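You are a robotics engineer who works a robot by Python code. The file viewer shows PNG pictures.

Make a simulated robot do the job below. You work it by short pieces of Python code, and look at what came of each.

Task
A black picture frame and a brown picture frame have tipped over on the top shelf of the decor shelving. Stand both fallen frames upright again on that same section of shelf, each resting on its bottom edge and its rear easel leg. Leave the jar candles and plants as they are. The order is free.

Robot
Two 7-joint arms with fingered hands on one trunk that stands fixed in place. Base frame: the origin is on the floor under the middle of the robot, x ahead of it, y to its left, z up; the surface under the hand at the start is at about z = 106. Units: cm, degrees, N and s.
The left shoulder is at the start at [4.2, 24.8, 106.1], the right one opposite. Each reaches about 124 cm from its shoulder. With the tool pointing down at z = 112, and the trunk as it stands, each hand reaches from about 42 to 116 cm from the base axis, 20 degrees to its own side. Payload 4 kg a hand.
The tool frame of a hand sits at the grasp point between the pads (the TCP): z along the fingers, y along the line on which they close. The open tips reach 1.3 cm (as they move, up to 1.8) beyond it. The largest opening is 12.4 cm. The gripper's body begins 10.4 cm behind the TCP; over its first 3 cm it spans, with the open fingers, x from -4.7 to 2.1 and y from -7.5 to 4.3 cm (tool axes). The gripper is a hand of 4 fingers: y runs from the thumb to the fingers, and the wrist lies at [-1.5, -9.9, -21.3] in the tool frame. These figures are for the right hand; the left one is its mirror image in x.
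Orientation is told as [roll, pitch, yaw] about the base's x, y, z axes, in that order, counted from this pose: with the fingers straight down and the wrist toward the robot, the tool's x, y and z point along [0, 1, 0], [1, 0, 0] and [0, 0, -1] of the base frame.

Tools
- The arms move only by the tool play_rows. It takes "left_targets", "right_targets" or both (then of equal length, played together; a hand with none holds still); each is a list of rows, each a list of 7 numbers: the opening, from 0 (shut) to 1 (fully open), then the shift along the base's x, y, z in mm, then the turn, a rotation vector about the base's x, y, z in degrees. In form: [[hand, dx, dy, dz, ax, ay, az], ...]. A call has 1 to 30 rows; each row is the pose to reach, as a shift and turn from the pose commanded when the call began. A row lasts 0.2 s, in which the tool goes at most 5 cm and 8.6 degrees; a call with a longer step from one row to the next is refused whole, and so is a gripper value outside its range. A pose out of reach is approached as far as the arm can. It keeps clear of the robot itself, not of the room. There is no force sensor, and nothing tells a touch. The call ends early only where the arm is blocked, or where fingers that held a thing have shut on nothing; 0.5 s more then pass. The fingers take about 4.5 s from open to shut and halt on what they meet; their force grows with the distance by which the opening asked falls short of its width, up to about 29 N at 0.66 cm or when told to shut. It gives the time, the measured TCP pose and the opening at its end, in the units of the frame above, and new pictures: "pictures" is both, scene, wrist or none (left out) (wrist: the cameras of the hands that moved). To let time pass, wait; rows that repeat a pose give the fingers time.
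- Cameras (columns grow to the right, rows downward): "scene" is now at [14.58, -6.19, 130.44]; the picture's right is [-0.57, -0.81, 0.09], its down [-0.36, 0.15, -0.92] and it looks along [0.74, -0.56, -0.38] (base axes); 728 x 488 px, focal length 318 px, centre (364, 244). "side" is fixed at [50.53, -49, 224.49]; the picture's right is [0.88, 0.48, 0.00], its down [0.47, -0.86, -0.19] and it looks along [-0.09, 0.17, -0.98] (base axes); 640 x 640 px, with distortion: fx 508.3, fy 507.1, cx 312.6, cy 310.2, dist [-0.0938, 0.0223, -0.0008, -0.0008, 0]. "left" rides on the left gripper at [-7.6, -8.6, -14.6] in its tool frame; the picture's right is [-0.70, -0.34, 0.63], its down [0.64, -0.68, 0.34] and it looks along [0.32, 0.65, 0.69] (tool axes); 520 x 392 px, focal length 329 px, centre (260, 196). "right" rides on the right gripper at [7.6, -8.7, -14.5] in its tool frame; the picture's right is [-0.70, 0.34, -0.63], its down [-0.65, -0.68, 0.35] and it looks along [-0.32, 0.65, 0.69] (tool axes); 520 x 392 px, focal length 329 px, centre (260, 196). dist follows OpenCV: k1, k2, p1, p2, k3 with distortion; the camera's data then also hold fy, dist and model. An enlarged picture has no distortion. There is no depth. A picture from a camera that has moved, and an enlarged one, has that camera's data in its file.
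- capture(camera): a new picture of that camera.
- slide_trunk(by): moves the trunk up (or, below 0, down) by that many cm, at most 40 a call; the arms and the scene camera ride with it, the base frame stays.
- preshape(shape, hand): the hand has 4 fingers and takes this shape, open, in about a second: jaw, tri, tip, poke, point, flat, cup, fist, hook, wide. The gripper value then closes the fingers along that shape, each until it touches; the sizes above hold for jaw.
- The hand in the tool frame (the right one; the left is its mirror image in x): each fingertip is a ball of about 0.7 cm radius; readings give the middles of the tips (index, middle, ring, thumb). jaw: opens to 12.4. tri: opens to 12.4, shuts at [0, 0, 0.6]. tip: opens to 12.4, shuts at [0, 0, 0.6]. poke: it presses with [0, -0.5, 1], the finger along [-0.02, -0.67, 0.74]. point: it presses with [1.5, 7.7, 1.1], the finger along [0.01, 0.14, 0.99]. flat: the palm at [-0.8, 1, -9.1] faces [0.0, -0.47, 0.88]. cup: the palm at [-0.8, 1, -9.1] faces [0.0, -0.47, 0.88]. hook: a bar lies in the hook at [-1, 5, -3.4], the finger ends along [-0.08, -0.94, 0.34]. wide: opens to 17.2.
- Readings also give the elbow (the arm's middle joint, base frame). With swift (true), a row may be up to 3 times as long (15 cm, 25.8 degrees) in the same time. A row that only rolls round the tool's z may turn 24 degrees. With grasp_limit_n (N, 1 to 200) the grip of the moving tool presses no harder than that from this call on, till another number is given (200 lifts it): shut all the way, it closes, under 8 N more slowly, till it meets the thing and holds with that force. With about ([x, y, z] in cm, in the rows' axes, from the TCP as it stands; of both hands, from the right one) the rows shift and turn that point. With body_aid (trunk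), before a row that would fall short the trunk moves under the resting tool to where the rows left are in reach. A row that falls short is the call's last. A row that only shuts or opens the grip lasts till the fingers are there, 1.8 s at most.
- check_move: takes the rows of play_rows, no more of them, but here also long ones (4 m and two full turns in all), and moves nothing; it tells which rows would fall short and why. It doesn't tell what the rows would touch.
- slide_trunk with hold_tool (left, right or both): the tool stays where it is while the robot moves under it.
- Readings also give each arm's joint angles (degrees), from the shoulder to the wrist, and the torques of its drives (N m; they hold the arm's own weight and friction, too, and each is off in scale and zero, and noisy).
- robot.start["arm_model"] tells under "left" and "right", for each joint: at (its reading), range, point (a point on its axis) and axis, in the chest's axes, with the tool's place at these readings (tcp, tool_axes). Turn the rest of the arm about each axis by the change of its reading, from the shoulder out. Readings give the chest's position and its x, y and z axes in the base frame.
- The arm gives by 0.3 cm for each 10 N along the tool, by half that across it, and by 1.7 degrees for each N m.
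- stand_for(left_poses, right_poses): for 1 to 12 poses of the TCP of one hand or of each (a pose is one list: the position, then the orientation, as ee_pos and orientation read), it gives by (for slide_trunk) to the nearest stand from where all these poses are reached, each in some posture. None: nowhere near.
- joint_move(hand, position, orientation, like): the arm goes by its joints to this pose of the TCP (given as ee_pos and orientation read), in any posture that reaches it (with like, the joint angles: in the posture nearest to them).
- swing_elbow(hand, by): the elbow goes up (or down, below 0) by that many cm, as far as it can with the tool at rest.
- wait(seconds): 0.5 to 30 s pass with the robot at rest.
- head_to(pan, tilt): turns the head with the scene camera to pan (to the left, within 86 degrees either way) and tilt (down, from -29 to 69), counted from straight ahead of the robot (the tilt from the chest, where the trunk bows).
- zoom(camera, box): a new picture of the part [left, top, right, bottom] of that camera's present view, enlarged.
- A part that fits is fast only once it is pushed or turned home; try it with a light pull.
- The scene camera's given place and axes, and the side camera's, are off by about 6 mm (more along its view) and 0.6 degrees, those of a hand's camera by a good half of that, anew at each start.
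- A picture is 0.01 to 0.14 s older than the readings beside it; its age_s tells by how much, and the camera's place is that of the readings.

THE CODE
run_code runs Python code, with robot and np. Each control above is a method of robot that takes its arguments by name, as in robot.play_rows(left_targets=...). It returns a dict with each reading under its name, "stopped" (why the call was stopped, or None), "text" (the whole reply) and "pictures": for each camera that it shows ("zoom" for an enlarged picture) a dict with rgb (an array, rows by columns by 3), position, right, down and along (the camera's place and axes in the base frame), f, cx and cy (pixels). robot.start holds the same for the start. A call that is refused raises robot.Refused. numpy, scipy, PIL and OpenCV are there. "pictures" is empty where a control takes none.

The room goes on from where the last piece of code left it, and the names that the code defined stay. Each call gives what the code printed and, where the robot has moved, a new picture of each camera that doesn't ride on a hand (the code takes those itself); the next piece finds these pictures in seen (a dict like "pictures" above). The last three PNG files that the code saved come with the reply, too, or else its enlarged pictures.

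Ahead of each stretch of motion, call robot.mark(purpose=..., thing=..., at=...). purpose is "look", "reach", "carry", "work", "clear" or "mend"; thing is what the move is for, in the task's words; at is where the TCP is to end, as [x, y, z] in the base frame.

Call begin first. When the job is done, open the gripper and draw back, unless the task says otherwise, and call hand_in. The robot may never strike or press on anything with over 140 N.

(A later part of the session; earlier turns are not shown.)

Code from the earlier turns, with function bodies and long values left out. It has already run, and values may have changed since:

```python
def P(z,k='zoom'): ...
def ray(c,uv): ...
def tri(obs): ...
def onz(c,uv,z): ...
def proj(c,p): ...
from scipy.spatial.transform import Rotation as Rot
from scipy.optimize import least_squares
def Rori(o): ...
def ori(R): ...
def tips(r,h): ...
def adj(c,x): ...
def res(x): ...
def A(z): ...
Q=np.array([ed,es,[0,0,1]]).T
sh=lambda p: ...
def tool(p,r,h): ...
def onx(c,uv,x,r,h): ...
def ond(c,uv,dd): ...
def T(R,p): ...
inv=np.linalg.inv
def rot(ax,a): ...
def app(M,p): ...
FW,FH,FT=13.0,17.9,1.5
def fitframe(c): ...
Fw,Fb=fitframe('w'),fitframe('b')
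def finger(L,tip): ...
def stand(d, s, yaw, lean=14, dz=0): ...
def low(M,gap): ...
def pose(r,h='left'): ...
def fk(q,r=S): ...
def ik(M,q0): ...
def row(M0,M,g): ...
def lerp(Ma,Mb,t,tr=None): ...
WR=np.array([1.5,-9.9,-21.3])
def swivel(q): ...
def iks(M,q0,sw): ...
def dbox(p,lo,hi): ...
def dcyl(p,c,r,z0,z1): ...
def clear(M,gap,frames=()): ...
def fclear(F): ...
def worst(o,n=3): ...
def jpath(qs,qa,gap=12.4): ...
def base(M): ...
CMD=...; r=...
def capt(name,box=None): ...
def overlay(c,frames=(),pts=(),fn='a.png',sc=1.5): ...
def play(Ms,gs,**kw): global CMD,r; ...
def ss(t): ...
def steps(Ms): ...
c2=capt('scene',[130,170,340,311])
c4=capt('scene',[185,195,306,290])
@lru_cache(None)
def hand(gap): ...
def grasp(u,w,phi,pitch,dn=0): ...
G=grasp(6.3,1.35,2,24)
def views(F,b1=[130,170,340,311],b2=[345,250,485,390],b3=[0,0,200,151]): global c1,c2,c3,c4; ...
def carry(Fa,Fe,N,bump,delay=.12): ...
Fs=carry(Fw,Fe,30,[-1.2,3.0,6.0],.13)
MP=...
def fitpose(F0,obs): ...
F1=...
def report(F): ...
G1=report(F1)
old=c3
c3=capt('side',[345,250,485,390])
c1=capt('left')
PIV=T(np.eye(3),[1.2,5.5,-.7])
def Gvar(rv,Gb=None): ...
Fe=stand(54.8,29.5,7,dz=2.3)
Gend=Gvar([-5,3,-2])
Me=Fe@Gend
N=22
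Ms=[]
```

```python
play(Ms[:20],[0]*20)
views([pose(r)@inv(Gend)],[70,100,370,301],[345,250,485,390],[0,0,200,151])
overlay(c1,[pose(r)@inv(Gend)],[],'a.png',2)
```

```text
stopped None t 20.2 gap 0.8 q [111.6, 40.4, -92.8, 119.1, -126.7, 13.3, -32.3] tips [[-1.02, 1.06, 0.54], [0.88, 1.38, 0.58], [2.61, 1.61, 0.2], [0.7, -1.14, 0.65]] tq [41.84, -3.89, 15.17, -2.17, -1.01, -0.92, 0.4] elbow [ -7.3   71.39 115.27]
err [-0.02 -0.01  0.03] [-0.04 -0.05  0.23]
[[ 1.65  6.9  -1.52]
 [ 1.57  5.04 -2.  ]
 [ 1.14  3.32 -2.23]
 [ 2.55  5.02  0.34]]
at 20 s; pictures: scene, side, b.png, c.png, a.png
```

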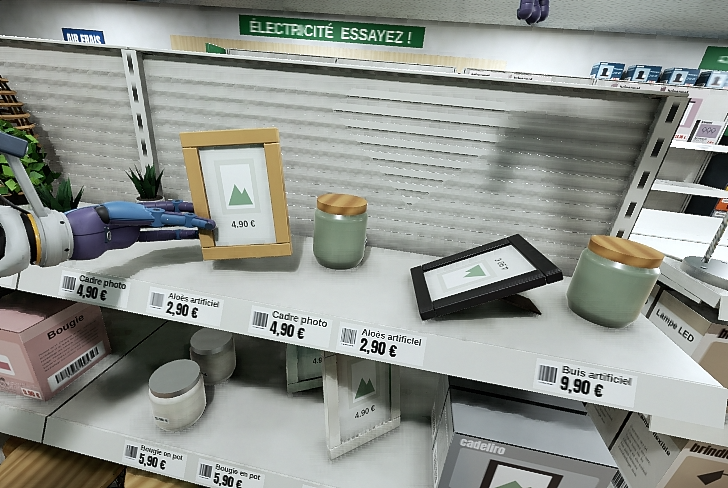

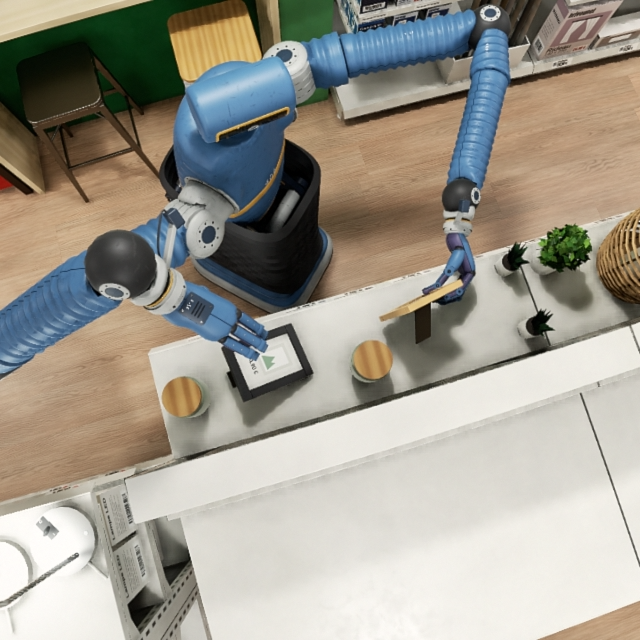

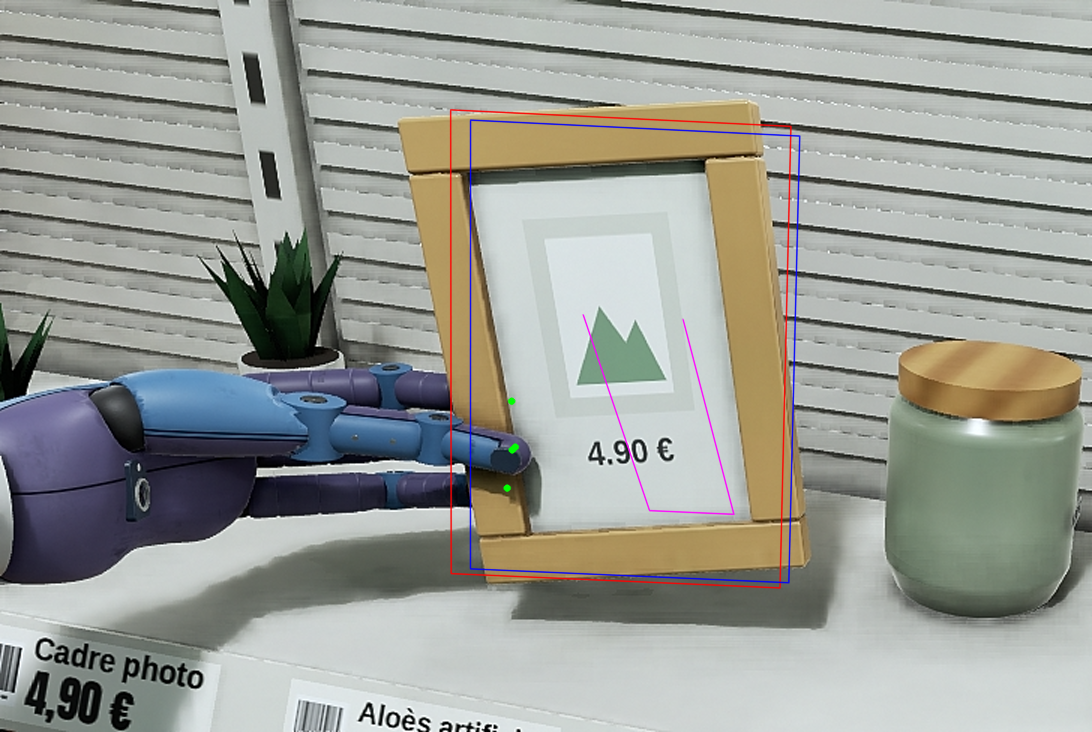

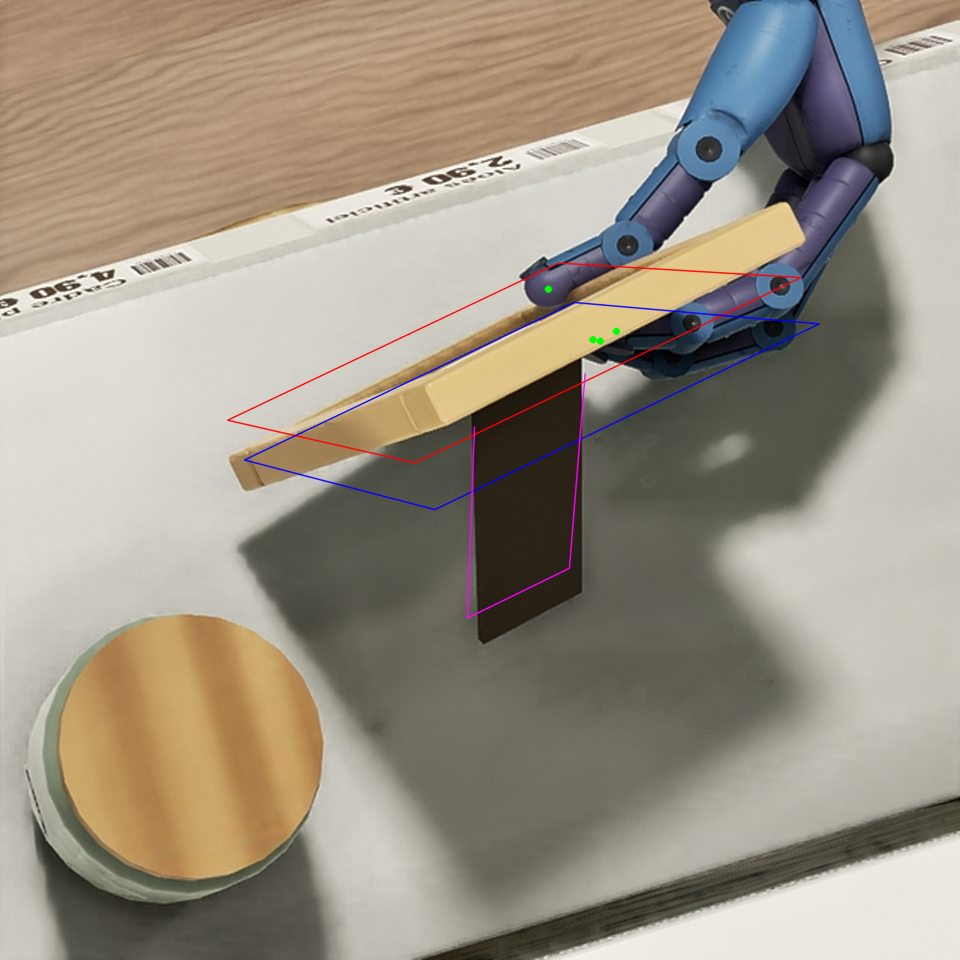

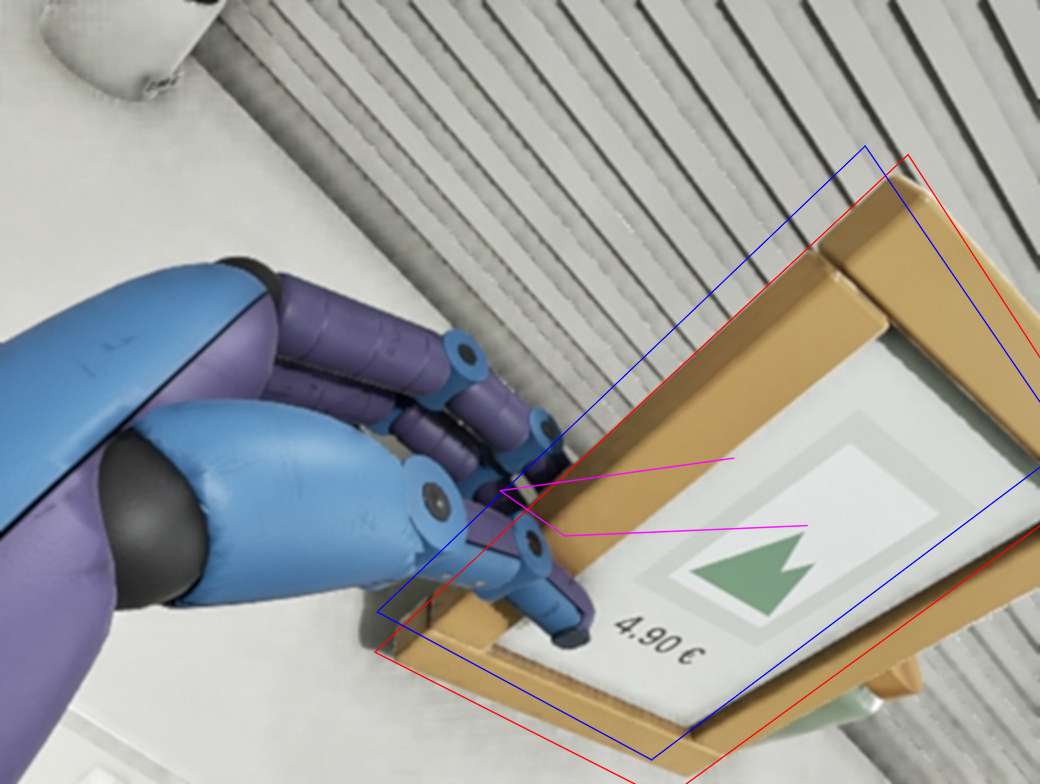

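```python
F2=fitpose(pose(r)@inv(Gend),[(c2,1.5,dict(TL=(398,120),TR=(751,100),BL=(486,582),BR=(804,565),mL=(576,384),mR=(667,380),pk=(600,305))),
(c3,1.5,dict(TL=(785,202),TLb=(805,241),TR=(424,383),TRb=(442,426),BR=(229,457),BRb=(246,492),lL=(582,593),lR=(483,643)))])
G2=report(F2)
print('u',F2[:3,1],'w',F2[:3,0],'lean',np.degrees(np.arcsin(F2[2,2])),'yaw',np.degrees(np.arctan2(F2[0,0],-F2[1,0])))
for yaw in(7,10,13):
  Fp=stand(55.3,29.3,yaw,lean=13.2,dz=0);Mp=Fp@G2
  print(yaw,app(Fp,[MP[k] for k in('BLb','BRb','lL','lR')])[:,2],worst(clear(Mp,1.5)),low(Mp,1.5),low(Mp,4.5),Mp[:3,3]-CMD[:3,3],Rot.from_matrix(Mp[:3,:3]@CMD[:3,:3].T).as_rotvec(degrees=True),app(Mp,WR))
print(robot.check_move(left_targets=[row(CMD,Mp,0)])['text'])
```

```text
rms px 0.91 max 1.7
TLb [ 56.16  37.76 125.59]
TRb [ 58.59  25.29 127.39]
BLb [ 54.4   34.92 108.21]
BRb [ 56.83  22.44 110.01]
lL [ 63.14  32.27 109.59]
lR [ 63.89  28.38 110.15]
tips in frame [[ 1.55  7.09 -1.73]
 [ 1.3   5.19 -1.87]
 [ 0.7   3.51 -1.8 ]
 [ 2.27  5.49  0.44]]
frame turn in hand (w,u,n) [5.38 3.47 3.25]
u [0.1  0.16 0.98] w [ 0.19 -0.97  0.14] lean 7.294776272125611 yaw 11.024055209831005
7 [106.13 106.13 106.08 106.08] shelf 2.2 pl1 3.5 bush 9.5 (np.float64(2.19), 15) (np.float64(1.98), 16) [ 0.68 -0.06 -2.18] [ 7.    6.94 -4.2 ] [[ 37.27  48.93 117.61]]
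10 [106.13 106.13 106.08 106.08] shelf 2.2 pl1 4.0 bush 10.0 (np.float64(2.19), 15) (np.float64(1.98), 16) [ 0.41 -0.08 -2.18] [ 6.82  7.12 -1.2 ] [[ 36.27  47.96 117.61]]
13 [106.13 106.13 106.08 106.08] shelf 2.2 pl1 4.4 bush 10.4 (np.float64(2.19), 15) (np.float64(1.98), 16) [ 0.14 -0.11 -2.18] [6.63 7.3  1.79] [[ 35.32  46.93 117.61]]
every row is in reach
left fingertips at the last pose, as now bent (base frame): [[64.1, -15.0, 112.8], [63.9, -14.7, 110.9], [63.8, -14.0, 109.4], [61.5, -14.3, 111.8]]
at 20 s; pictures: scene, side
```

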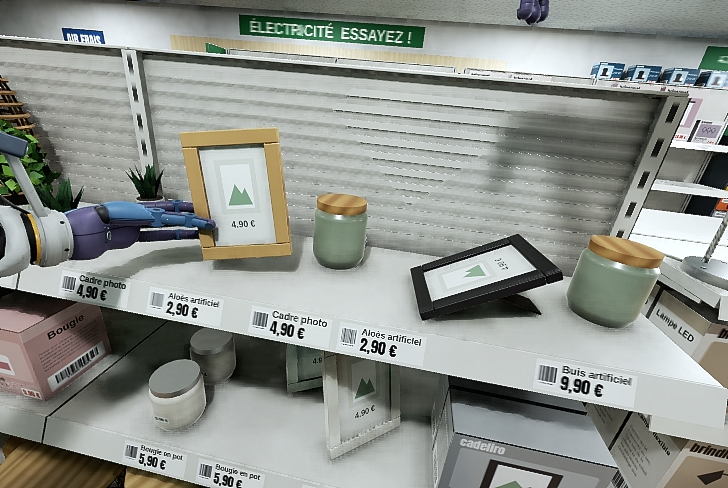

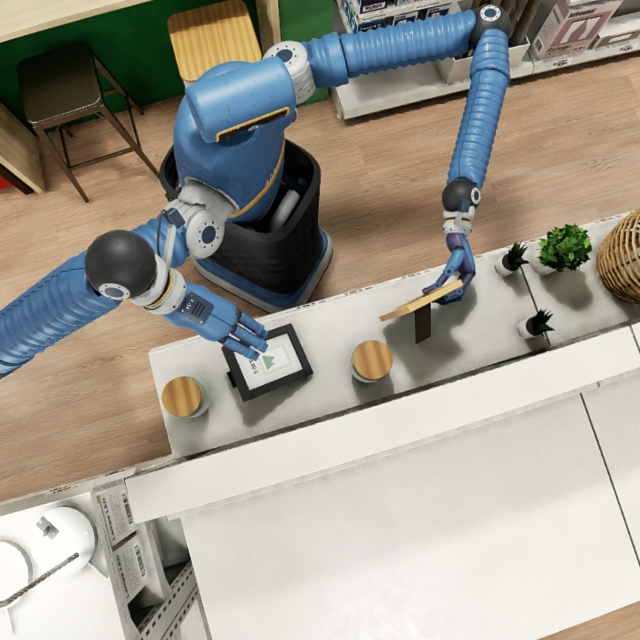

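```python
Fp=stand(55.3,29.3,9,lean=13.2,dz=-.15);Mp=Fp@G2
N=8;Ms=[lerp(CMD,Mp,ss(i/N),ss(1.4*i/N)) for i in range(1,N+1)]
robot.mark(purpose='carry',thing='brown picture frame',at=base(Mp))
play(Ms,[0]*N)
views([Fp],[70,100,370,301],[345,250,485,390],[0,0,200,151])
```

```text
stopped None t 22.3 gap 1.27 q [132.5, 35.0, -115.9, 116.5, -110.3, 2.8, -40.8] tips [[-0.44, 1.25, 0.48], [0.92, 1.33, 0.47], [2.67, 1.37, 0.12], [0.11, -1.24, 0.88]] tq [38.01, -8.06, 11.07, -4.72, -0.79, -0.33, 0.32] elbow [ -6.9   66.41 129.48]
err [-0.07  0.05  0.19] [-0.31 -0.14 -0.05]
[[ 1.31  6.69 -1.73]
 [ 1.15  5.33 -1.68]
 [ 0.66  3.63 -1.45]
 [ 2.5   6.22  0.51]]
at 22 s; pictures: scene, side, a.png, b.png, c.png
```

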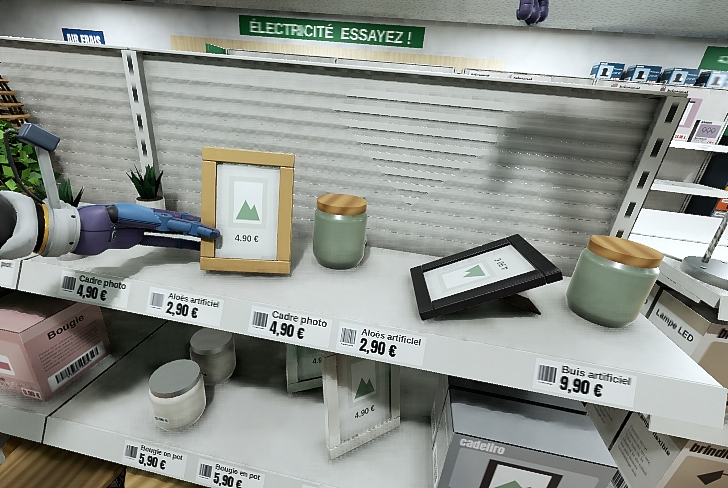

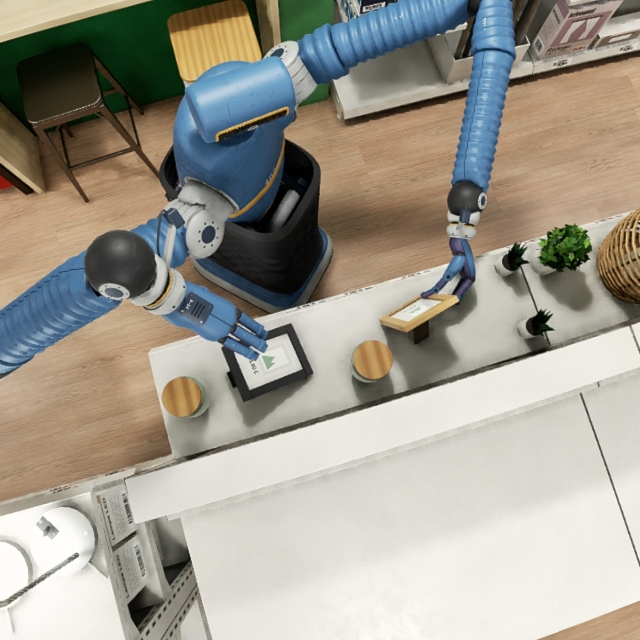

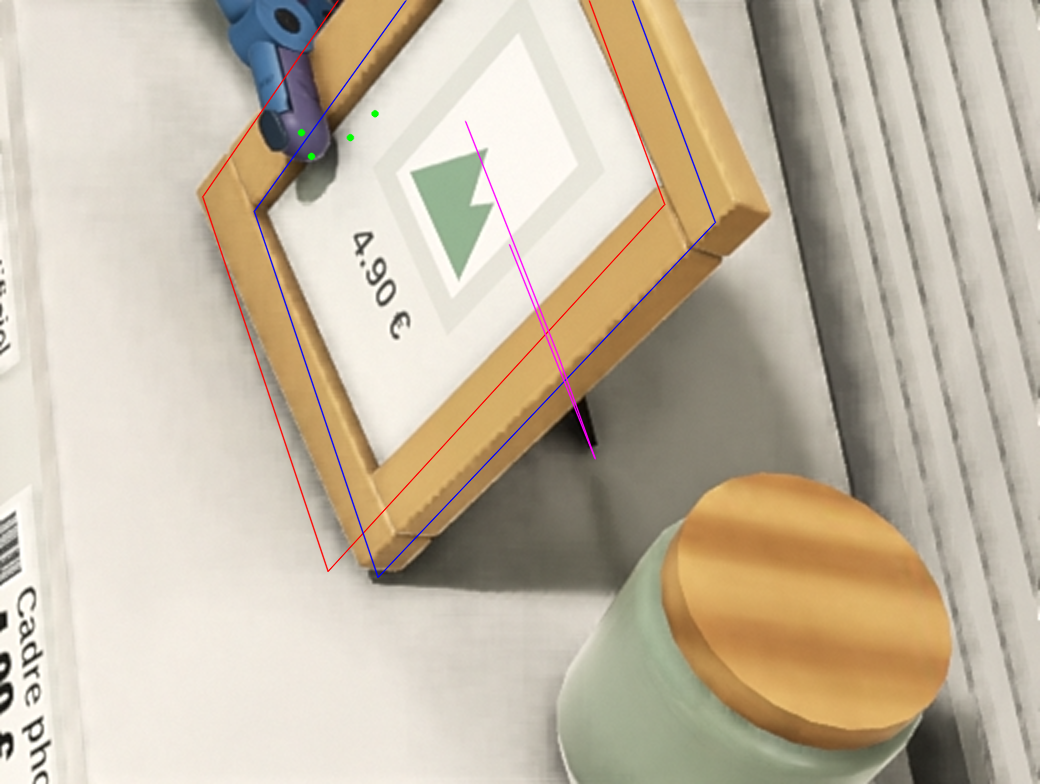

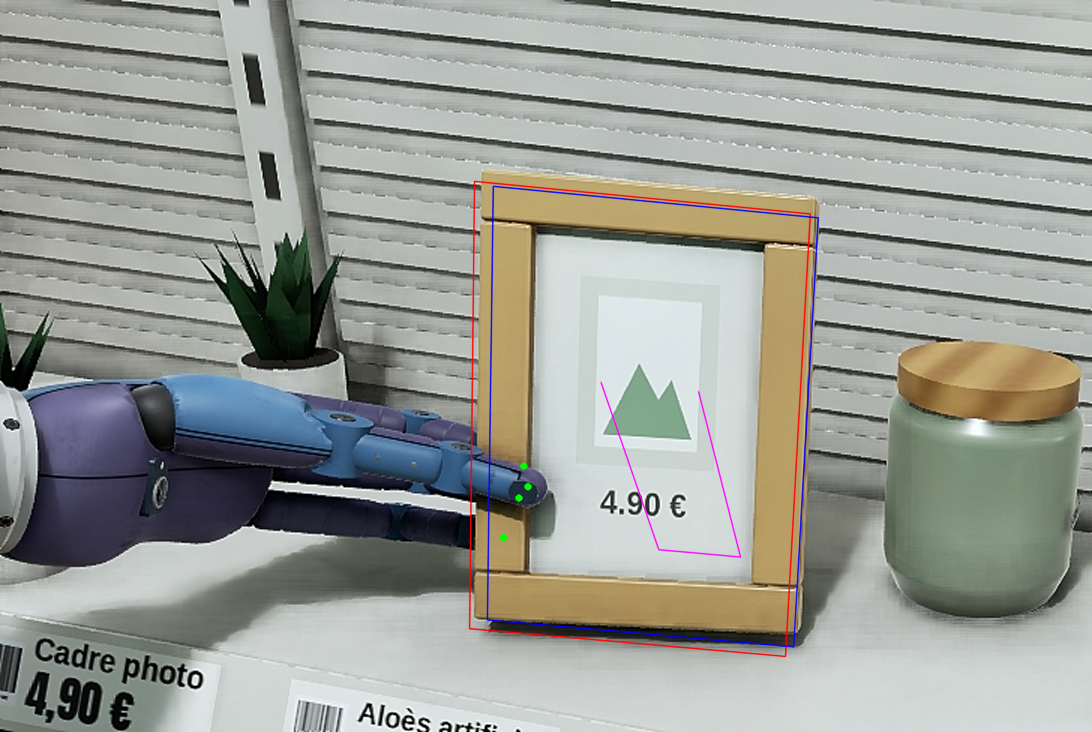

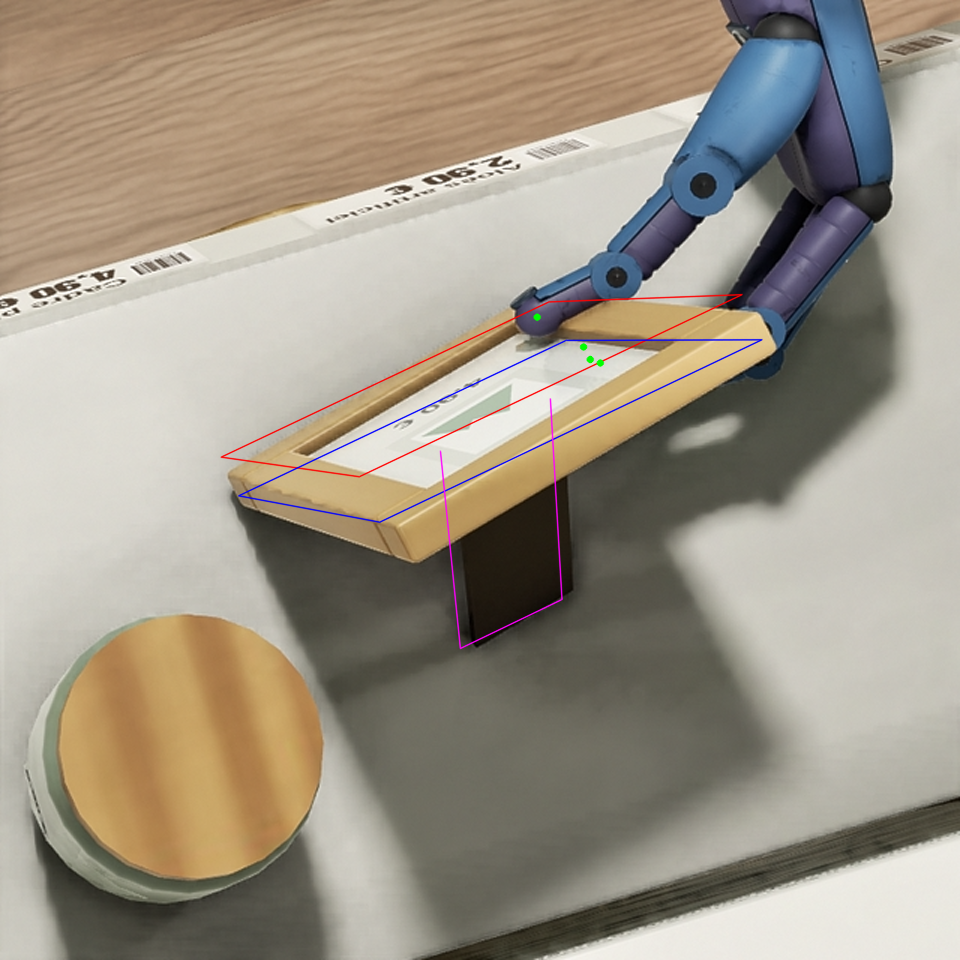

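```python
F3=fitpose(Fp,[(c2,1.5,dict(TL=(482,170),TR=(815,198),BL=(475,617),BR=(795,635),mL=(603,434),mR=(692,439),pk=(639,363))),
(c3,1.5,dict(TL=(757,311),TLb=(777,350),TR=(396,522),TRb=(416,563),BR=(228,474),lL=(574,591),lR=(477,646))),
(c4,2,dict(BL=(196,190),BR=(360,570),TR=(728,205),TRb=(771,213),mL=(410,172),mR=(459,281),pk=(489,148),lR=(596,445)))])
G3=report(F3)
print('u',F3[:3,1],'w',F3[:3,0],'lean',np.degrees(np.arcsin(F3[2,2])),'yaw',np.degrees(np.arctan2(F3[0,0],-F3[1,0])),app(F3,[FW/2,0,-FT]))
```

```text
rms px 1.26 max 2.9
TLb [ 58.77  36.56 123.52]
TRb [ 61.83  24.09 123.52]
BLb [ 53.85  35.35 106.56]
BRb [ 56.91  22.88 106.56]
lL [ 62.76  32.98 106.02]
lR [ 63.71  29.09 106.02]
tips in frame [[ 1.27  6.22 -1.76]
 [ 1.09  4.87 -1.81]
 [ 0.54  3.18 -1.72]
 [ 2.27  5.6   0.54]]
frame turn in hand (w,u,n) [1.77 8.07 4.52]
u [0.28 0.07 0.96] w [ 0.24 -0.97  0.  ] lean 16.630344143292884 yaw 13.782096950678334 [[ 55.49  29.14 106.42]]
at 22 s; pictures: none, as the robot has not moved
```

```python
def about(p,R): return T(R,np.array(p)-R@p)
pl=app(F3,MP['lL'])[0]
for sg in(1,-1):
    D=about(pl,rot(F3[:3,0],sg*3.9))
    if app(D@F3,MP['BLb'])[0,2]<106.5: break
Fw2=about(pl,rot(F3[:3,0],sg*3.3))@F3;print(app(D@F3,MP['BLb']))
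Mp=D@CMD
Ms=[lerp(CMD,Mp,ss(i/3)) for i in range(1,4)]
robot.mark(purpose='carry',thing='brown picture frame',at=base(Mp))
play(Ms,[0]*3)
robot.mark(purpose='clear',thing='brown picture frame',at=base(Mp))
play([Mp],[.31])
views([Fw2],[70,100,370,301],[345,250,485,390],[0,0,200,151])
```

```text
[[ 53.84  35.34 106.01]]
stopped None t 23.3 gap 1.06 q [122.9, 38.3, -105.8, 117.9, -118.1, 8.7, -41.1] tips [[-1.13, 1.19, 0.52], [0.98, 1.27, 0.51], [2.73, 1.45, 0.12], [-0.13, -1.28, 0.72]] tq [40.57, -6.41, 12.48, -3.31, -1.07, -0.64, 0.31] elbow [ -7.19  69.4  122.68]
err [-0.03 -0.07  0.14] [-0.   -0.03 -0.18]
stopped None t 24.8 gap 3.86 q [122.8, 38.2, -105.9, 117.8, -118.0, 8.6, -41.1] tips [[-0.79, 2.53, 0.4], [0.84, 2.63, 0.48], [2.65, 2.71, 0.01], [0.03, -2.77, 0.69]] tq [40.39, -6.49, 14.42, -6.02, -0.98, -0.34, 0.22] elbow [ -7.12  69.17 122.65]
err [-0.02 -0.03  0.06] [-0.27  0.04 -0.14]
[[ 0.99  6.41 -3.  ]
 [ 0.85  4.78 -3.09]
 [ 0.17  3.04 -3.02]
 [ 2.61  5.45  2.03]]
at 25 s; pictures: scene, side, a.png, b.png, c.png
```

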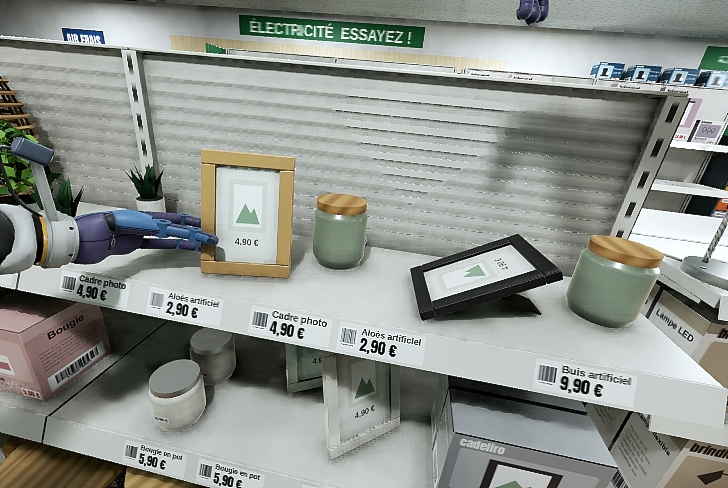

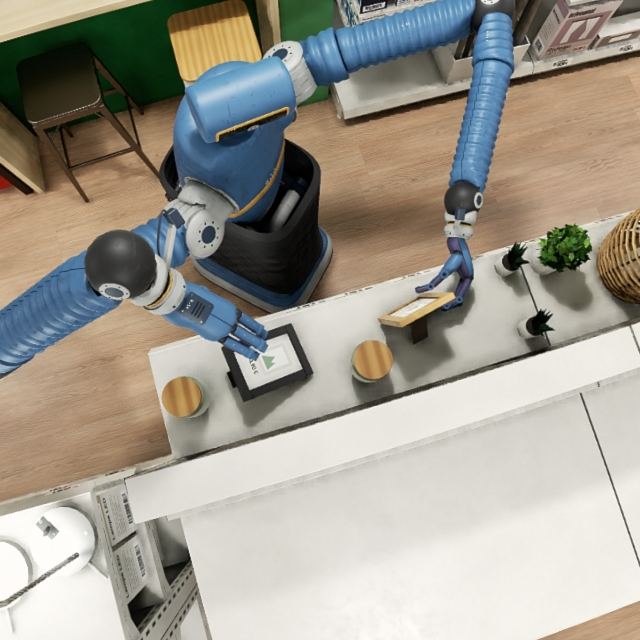

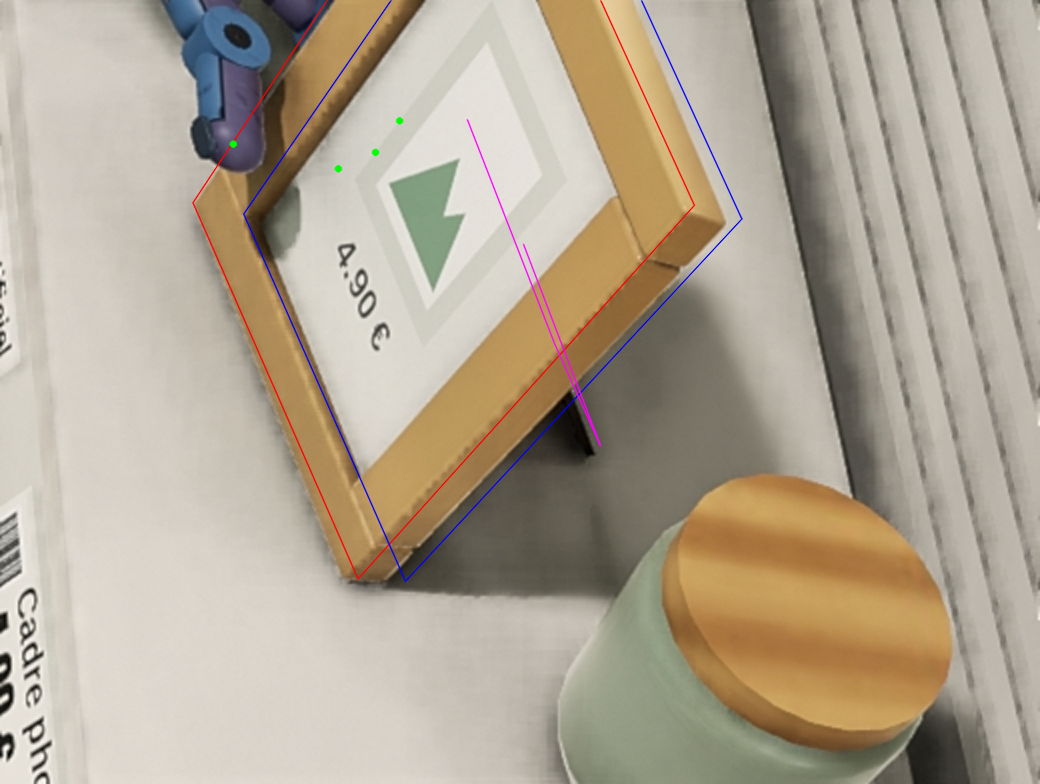

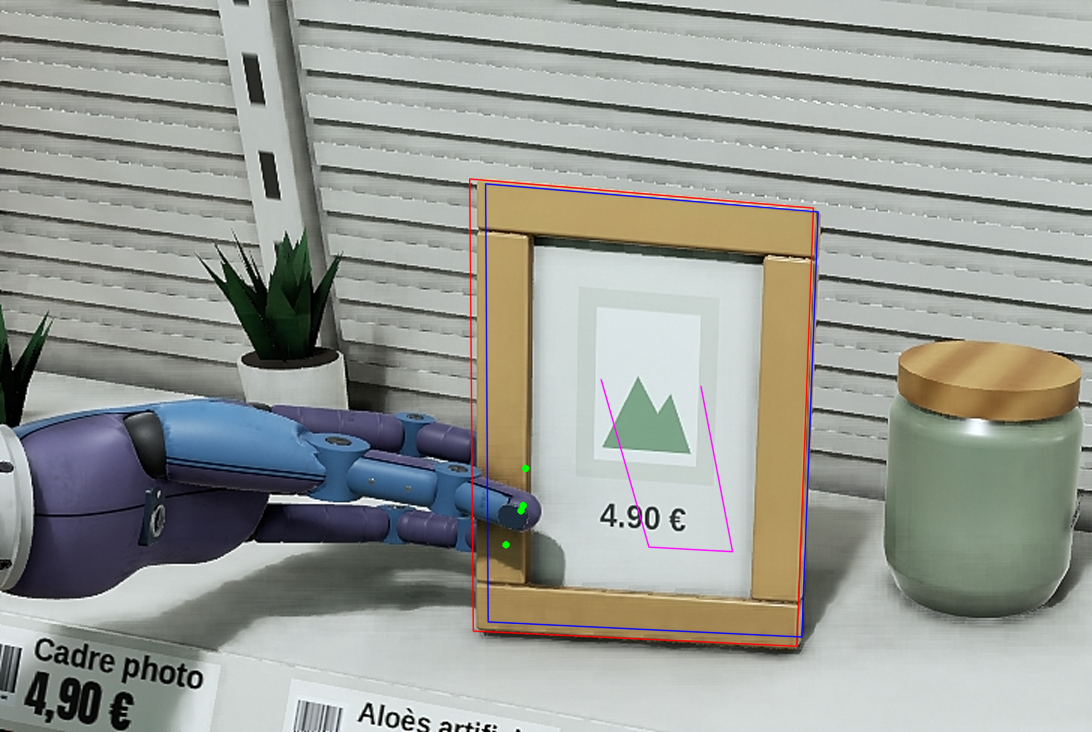

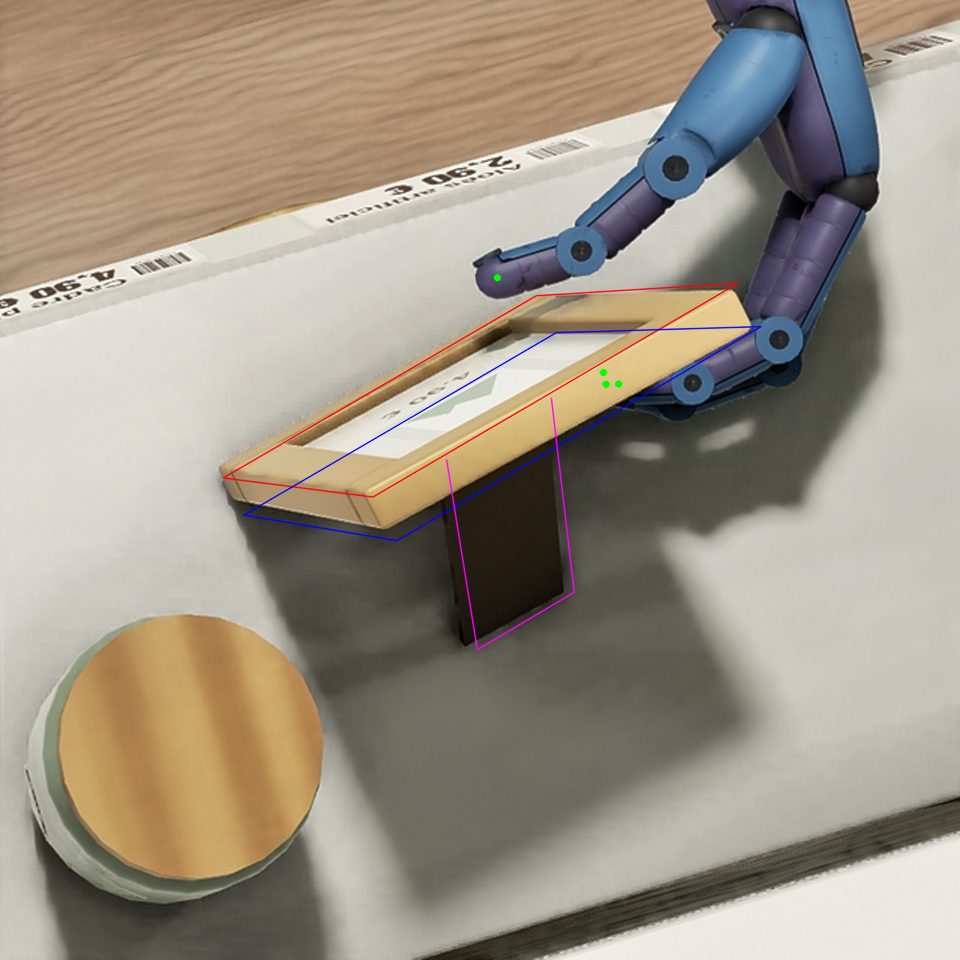

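```python
from scipy.interpolate import PchipInterpolator,CubicSpline
Fw3=fitpose(Fw2,[(c2,1.5,dict(TL=(477,181),TR=(817,211),BL=(477,630),BR=(797,648),mL=(602,447),mR=(692,454),pk=(638,375))),
(c3,1.5,dict(TL=(735,289),TLb=(753,326),TR=(367,490),TRb=(386,529),BR=(219,467),lL=(563,592),lR=(465,645))),
(c4,2,dict(BL=(195,202),BR=(343,578),TR=(684,216),TRb=(725,224),mL=(389,183),mR=(433,292),pk=(460,158),lR=(592,456)))])
report(Fw3);print('lean',np.degrees(np.arcsin(Fw3[2,2])))
G=grasp(7.1,1.4,2,24,.05);Gpre=grasp(7.1,-3.2,2,24,.05)
p0=CMD[:3,3];Mb=Fb@Gpre
kt=[0,6,11,16,22,27,30]
kp=[p0,p0-4.2*Fw3[:3,0]+.8*Fw3[:3,1],[47,38,115],[42.5,27,116.5],[42,3,115],(Fb@grasp(7.1,-5.5,2,24,.6))[:3,3],Mb[:3,3]]
sp=CubicSpline(kt,kp,bc_type='clamped')
def trap(t,a=.25):
    t=np.clip(t,0,1);v=1/(1-a)
    return v*t*t/(2*a) if t<a else 1-v*(1-t)**2/(2*a) if t>1-a else v*(t-a/2)
Ms=[T(lerp(CMD,Mb,0,trap((i-5)/24))[:3,:3],sp(i)) for i in range(1,31)]
print(steps(Ms))
for i,M in enumerate(Ms): print(i+1,M[:3,3].round(1),worst(clear(M,3.8,[Fw3,Fb])))
print(robot.check_move(left_targets=[row(CMD,m,.31) for m in Ms])['text'])
```

```text
rms px 1.16 max 3.3
TLb [ 57.91  36.15 123.31]
TRb [ 60.63  23.6  123.32]
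BLb [ 53.84  35.25 106.11]
BRb [ 56.55  22.7  106.12]
lL [ 62.69  32.65 105.99]
lR [ 63.53  28.74 106.  ]
tips in frame [[ 0.82  6.41 -3.01]
 [ 0.69  4.78 -3.11]
 [ 0.02  3.04 -3.03]
 [ 2.59  5.44  1.97]]
frame turn in hand (w,u,n) [1.07 6.55 4.31]
lean 13.643653822834283
(np.float64(4.2471433700965155), np.float64(7.2244911485628895))
1 [ 54.6  34.6 111.6] fr0 0.5 shelf 1.6 leg0 3.4
2 [ 54.7  35.2 111.6] fr0 0.5 shelf 1.6 pl1 3.3
3 [ 54.8  36.  111.7] fr0 0.3 shelf 1.7 pl1 2.5
4 [ 54.7  36.9 111.9] fr0 0.4 pl1 1.6 shelf 1.8
5 [ 54.4  37.8 112.1] fr0 0.8 pl1 0.8 shelf 2.1
6 [ 53.8  38.5 112.4] pl1 0.2 fr0 1.7 shelf 2.3
7 [ 52.8  39.1 112.8] pl1 0.1 shelf 2.6 fr0 2.9
8 [ 51.5  39.3 113.3] pl1 0.7 shelf 2.8 fr0 4.0
9 [ 50.   39.2 113.9] pl1 2.0 shelf 3.0 fr0 4.4
10 [ 48.4  38.8 114.5] shelf 3.1 pl1 3.4 fr0 4.9
11 [ 47.  38. 115.] shelf 3.2 pl1 5.5 fr0 5.5
12 [ 45.8  36.7 115.5] shelf 4.0 fr0 6.1 pl1 7.9
13 [ 44.7  35.  115.9] shelf 5.0 fr0 6.8 pl1 10.4
14 [ 43.8  32.9 116.2] shelf 5.9 fr0 7.9 leg0 11.2
15 [ 43.1  30.2 116.4] shelf 6.6 fr0 9.3 leg0 11.8
16 [ 42.5  27.  116.5] shelf 7.1 fr0 10.7 leg0 13.0
17 [ 42.   23.3 116.5] shelf 7.6 fr0 12.1 leg0 14.5
18 [ 41.7  19.3 116.4] shelf 8.0 fr0 13.4 leg0 16.4
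19 [ 41.5  15.1 116.2] shelf 8.3 fr0 15.0 fr1 15.1
20 [ 41.4  10.8 115.9] shelf 8.4 fr1 12.5 fr0 17.3
21 [ 41.6   6.7 115.5] shelf 8.2 fr1 10.4 leg1 17.2
22 [ 42.   3. 115.] shelf 7.6 fr1 9.1 leg1 15.0
23 [ 42.6  -0.3 114.4] shelf 6.9 fr1 8.2 leg1 13.5
24 [ 43.4  -3.  113.8] shelf 6.0 fr1 7.4 leg1 12.2
25 [ 44.4  -5.1 113.2] shelf 5.0 fr1 6.3 leg1 11.1
26 [ 45.5  -6.6 112.7] shelf 4.0 fr1 4.9 leg1 9.9
27 [ 46.6  -7.5 112.3] shelf 3.2 fr1 3.5 leg1 8.9
28 [ 47.7  -7.7 112. ] fr1 2.4 shelf 2.6 leg1 7.8
29 [ 48.6  -7.6 111.8] fr1 1.6 shelf 2.2 leg1 7.0
30 [ 48.9  -7.4 111.8] fr1 1.4 shelf 2.0 leg1 6.7
every row is in reach
left fingertips at the last pose, as now bent (base frame): [[28.7, -39.8, 109.1], [27.7, -41.0, 109.9], [26.4, -41.8, 110.7], [31.4, -40.1, 113.8]]
at 25 s; pictures: scene, side
```

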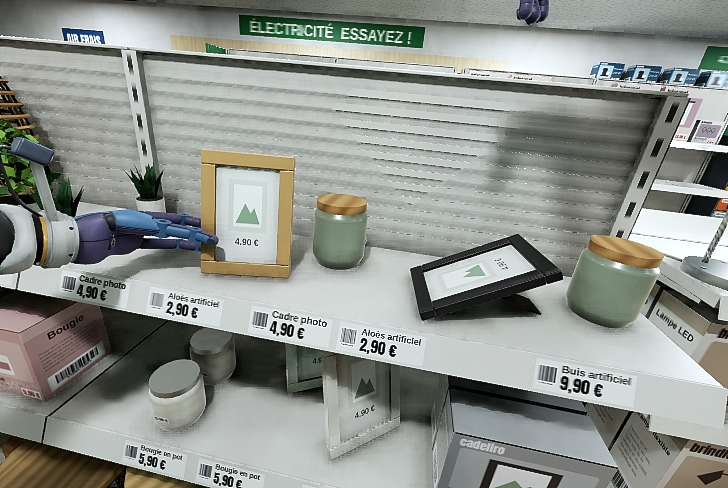

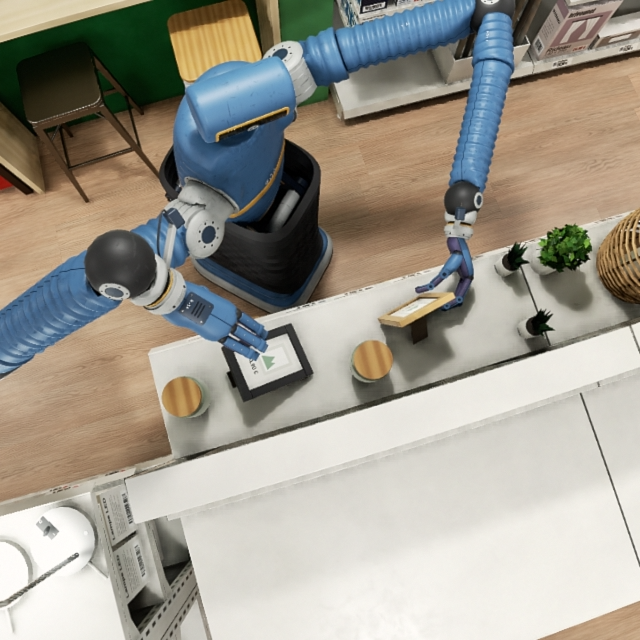

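```python
kt=[0,5,9,15,22,27,30]
kp=[p0,p0-2.5*Fw3[:3,0]+.6*Fw3[:3,1],[50.8,37.2,113.8],[43,28.5,116.5],[42,2,115],(Fb@grasp(7.1,-5.5,2,24,.6))[:3,3]+[0,.4,0],Mb[:3,3]]
sp=PchipInterpolator([-1]+kt+[31],[p0]+kp+[kp[-1]])
Ms=[T(lerp(CMD,Mb,0,trap((i-2)/27))[:3,:3],sp(i)) for i in range(1,31)]
print(steps(Ms))
for i,M in enumerate(Ms): print(i+1,M[:3,3].round(1),worst(clear(M,3.8,[Fw3,Fb])))
print(robot.check_move(left_targets=[row(CMD,m,.31) for m in Ms])['text'])
```

```text
(np.float64(4.551735058683479), np.float64(6.4217699098336825))
1 [ 54.5  34.6 111.6] fr0 0.6 shelf 1.6 leg0 3.5
2 [ 54.4  35.2 111.7] fr0 0.7 shelf 1.7 pl1 3.3
3 [ 54.4  35.9 111.9] fr0 0.7 shelf 1.8 pl1 2.7
4 [ 54.2  36.5 112. ] fr0 0.9 shelf 1.8 pl1 2.1
5 [ 54.1  36.9 112.2] fr0 1.0 shelf 1.8 pl1 1.9
6 [ 53.7  37.  112.5] fr0 1.4 shelf 1.8 pl1 1.9
7 [ 52.9  37.1 112.9] fr0 1.7 shelf 1.8 pl1 2.3
8 [ 51.9  37.2 113.3] shelf 1.8 fr0 1.9 pl1 3.1
9 [ 50.8  37.2 113.8] shelf 1.8 fr0 2.3 pl1 4.1
10 [ 49.6  36.8 114.3] shelf 1.9 fr0 2.8 pl1 5.5
11 [ 48.   35.9 114.9] shelf 2.4 fr0 3.7 pl1 7.7
12 [ 46.3  34.4 115.5] shelf 3.8 fr0 5.2 leg0 9.5
13 [ 44.8  32.6 116. ] shelf 5.2 fr0 7.0 leg0 10.4
14 [ 43.6  30.6 116.4] shelf 6.3 fr0 8.8 leg0 11.5
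15 [ 43.   28.5 116.5] shelf 6.9 fr0 10.0 leg0 12.4
16 [ 42.8  25.8 116.5] shelf 7.1 fr0 10.9 leg0 13.4
17 [ 42.5  22.1 116.3] shelf 7.4 fr0 12.0 leg0 14.7
18 [ 42.3  17.8 116.1] shelf 7.6 fr0 13.3 fr1 16.5
19 [ 42.2  13.3 115.9] shelf 7.8 fr1 13.3 fr0 15.4
20 [ 42.1   8.9 115.6] shelf 8.0 fr1 10.9 leg1 18.0
21 [ 42.    5.  115.3] shelf 7.8 fr1 9.6 leg1 15.9
22 [ 42.   2. 115.] shelf 7.7 fr1 9.1 leg1 14.7
23 [ 42.3  -0.5 114.6] shelf 7.3 fr1 8.6 leg1 13.7
24 [ 43.2  -2.8 113.9] shelf 6.3 fr1 7.7 leg1 12.5
25 [ 44.4  -4.9 113.2] shelf 5.1 fr1 6.4 leg1 11.1
26 [ 45.6  -6.4 112.7] shelf 4.0 fr1 4.7 leg1 9.7
27 [ 46.6  -7.1 112.3] shelf 3.2 fr1 3.5 leg1 8.7
28 [ 47.6  -7.3 112. ] fr1 2.6 shelf 2.7 leg1 7.8
29 [ 48.5  -7.4 111.8] fr1 1.7 shelf 2.2 leg1 7.0
30 [ 48.9  -7.4 111.8] fr1 1.4 shelf 2.0 leg1 6.7
every row is in reach
left fingertips at the last pose, as now bent (base frame): [[28.7, -39.8, 109.1], [27.7, -41.0, 109.9], [26.4, -41.8, 110.7], [31.4, -40.1, 113.8]]
at 25 s; pictures: scene, side
```

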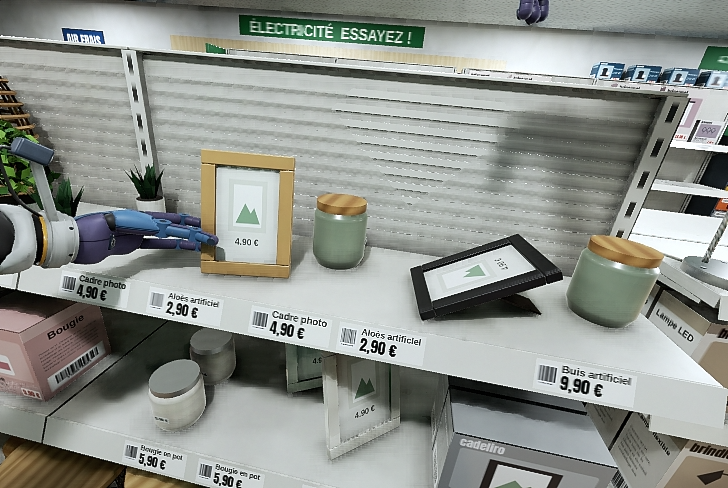

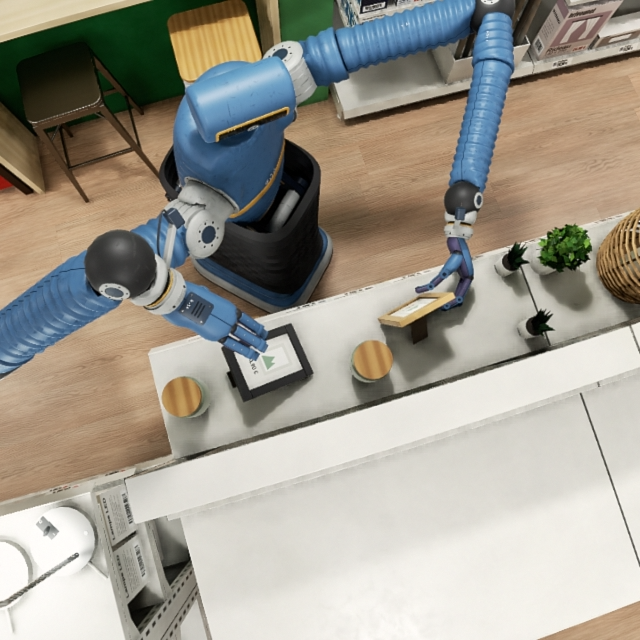

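```python
robot.mark(purpose='reach',thing='black picture frame',at=base(Fb@G))
play(Ms,[.31]*30)
views([Fb,Fw3],[360,180,600,341],[200,270,340,410],[0,190,240,371])
overlay(c1,[Fb],sh(tips(r,'left')),'b.png',2)
```

```text
stopped None t 31.3 gap 3.91 q [146.9, -3.8, -87.3, 120.2, -83.7, 40.5, 106.4] tips [[-0.79, 2.53, 0.4], [0.84, 2.63, 0.48], [2.65, 2.71, 0.01], [0.03, -2.77, 0.69]] tq [25.86, 13.09, 8.23, -8.7, -1.23, -0.17, 0.07] elbow [ 14.66  39.7  144.79]
err [-0.12 -0.11 -0.04] [-0.08  0.05 -0.14]
[[-3.78  7.84 -2.98]
 [-3.8   6.21 -3.1 ]
 [-4.33  4.41 -2.98]
 [-1.38  6.93  1.74]]
at 31 s; pictures: scene, side, a.png, c.png, b.png
```

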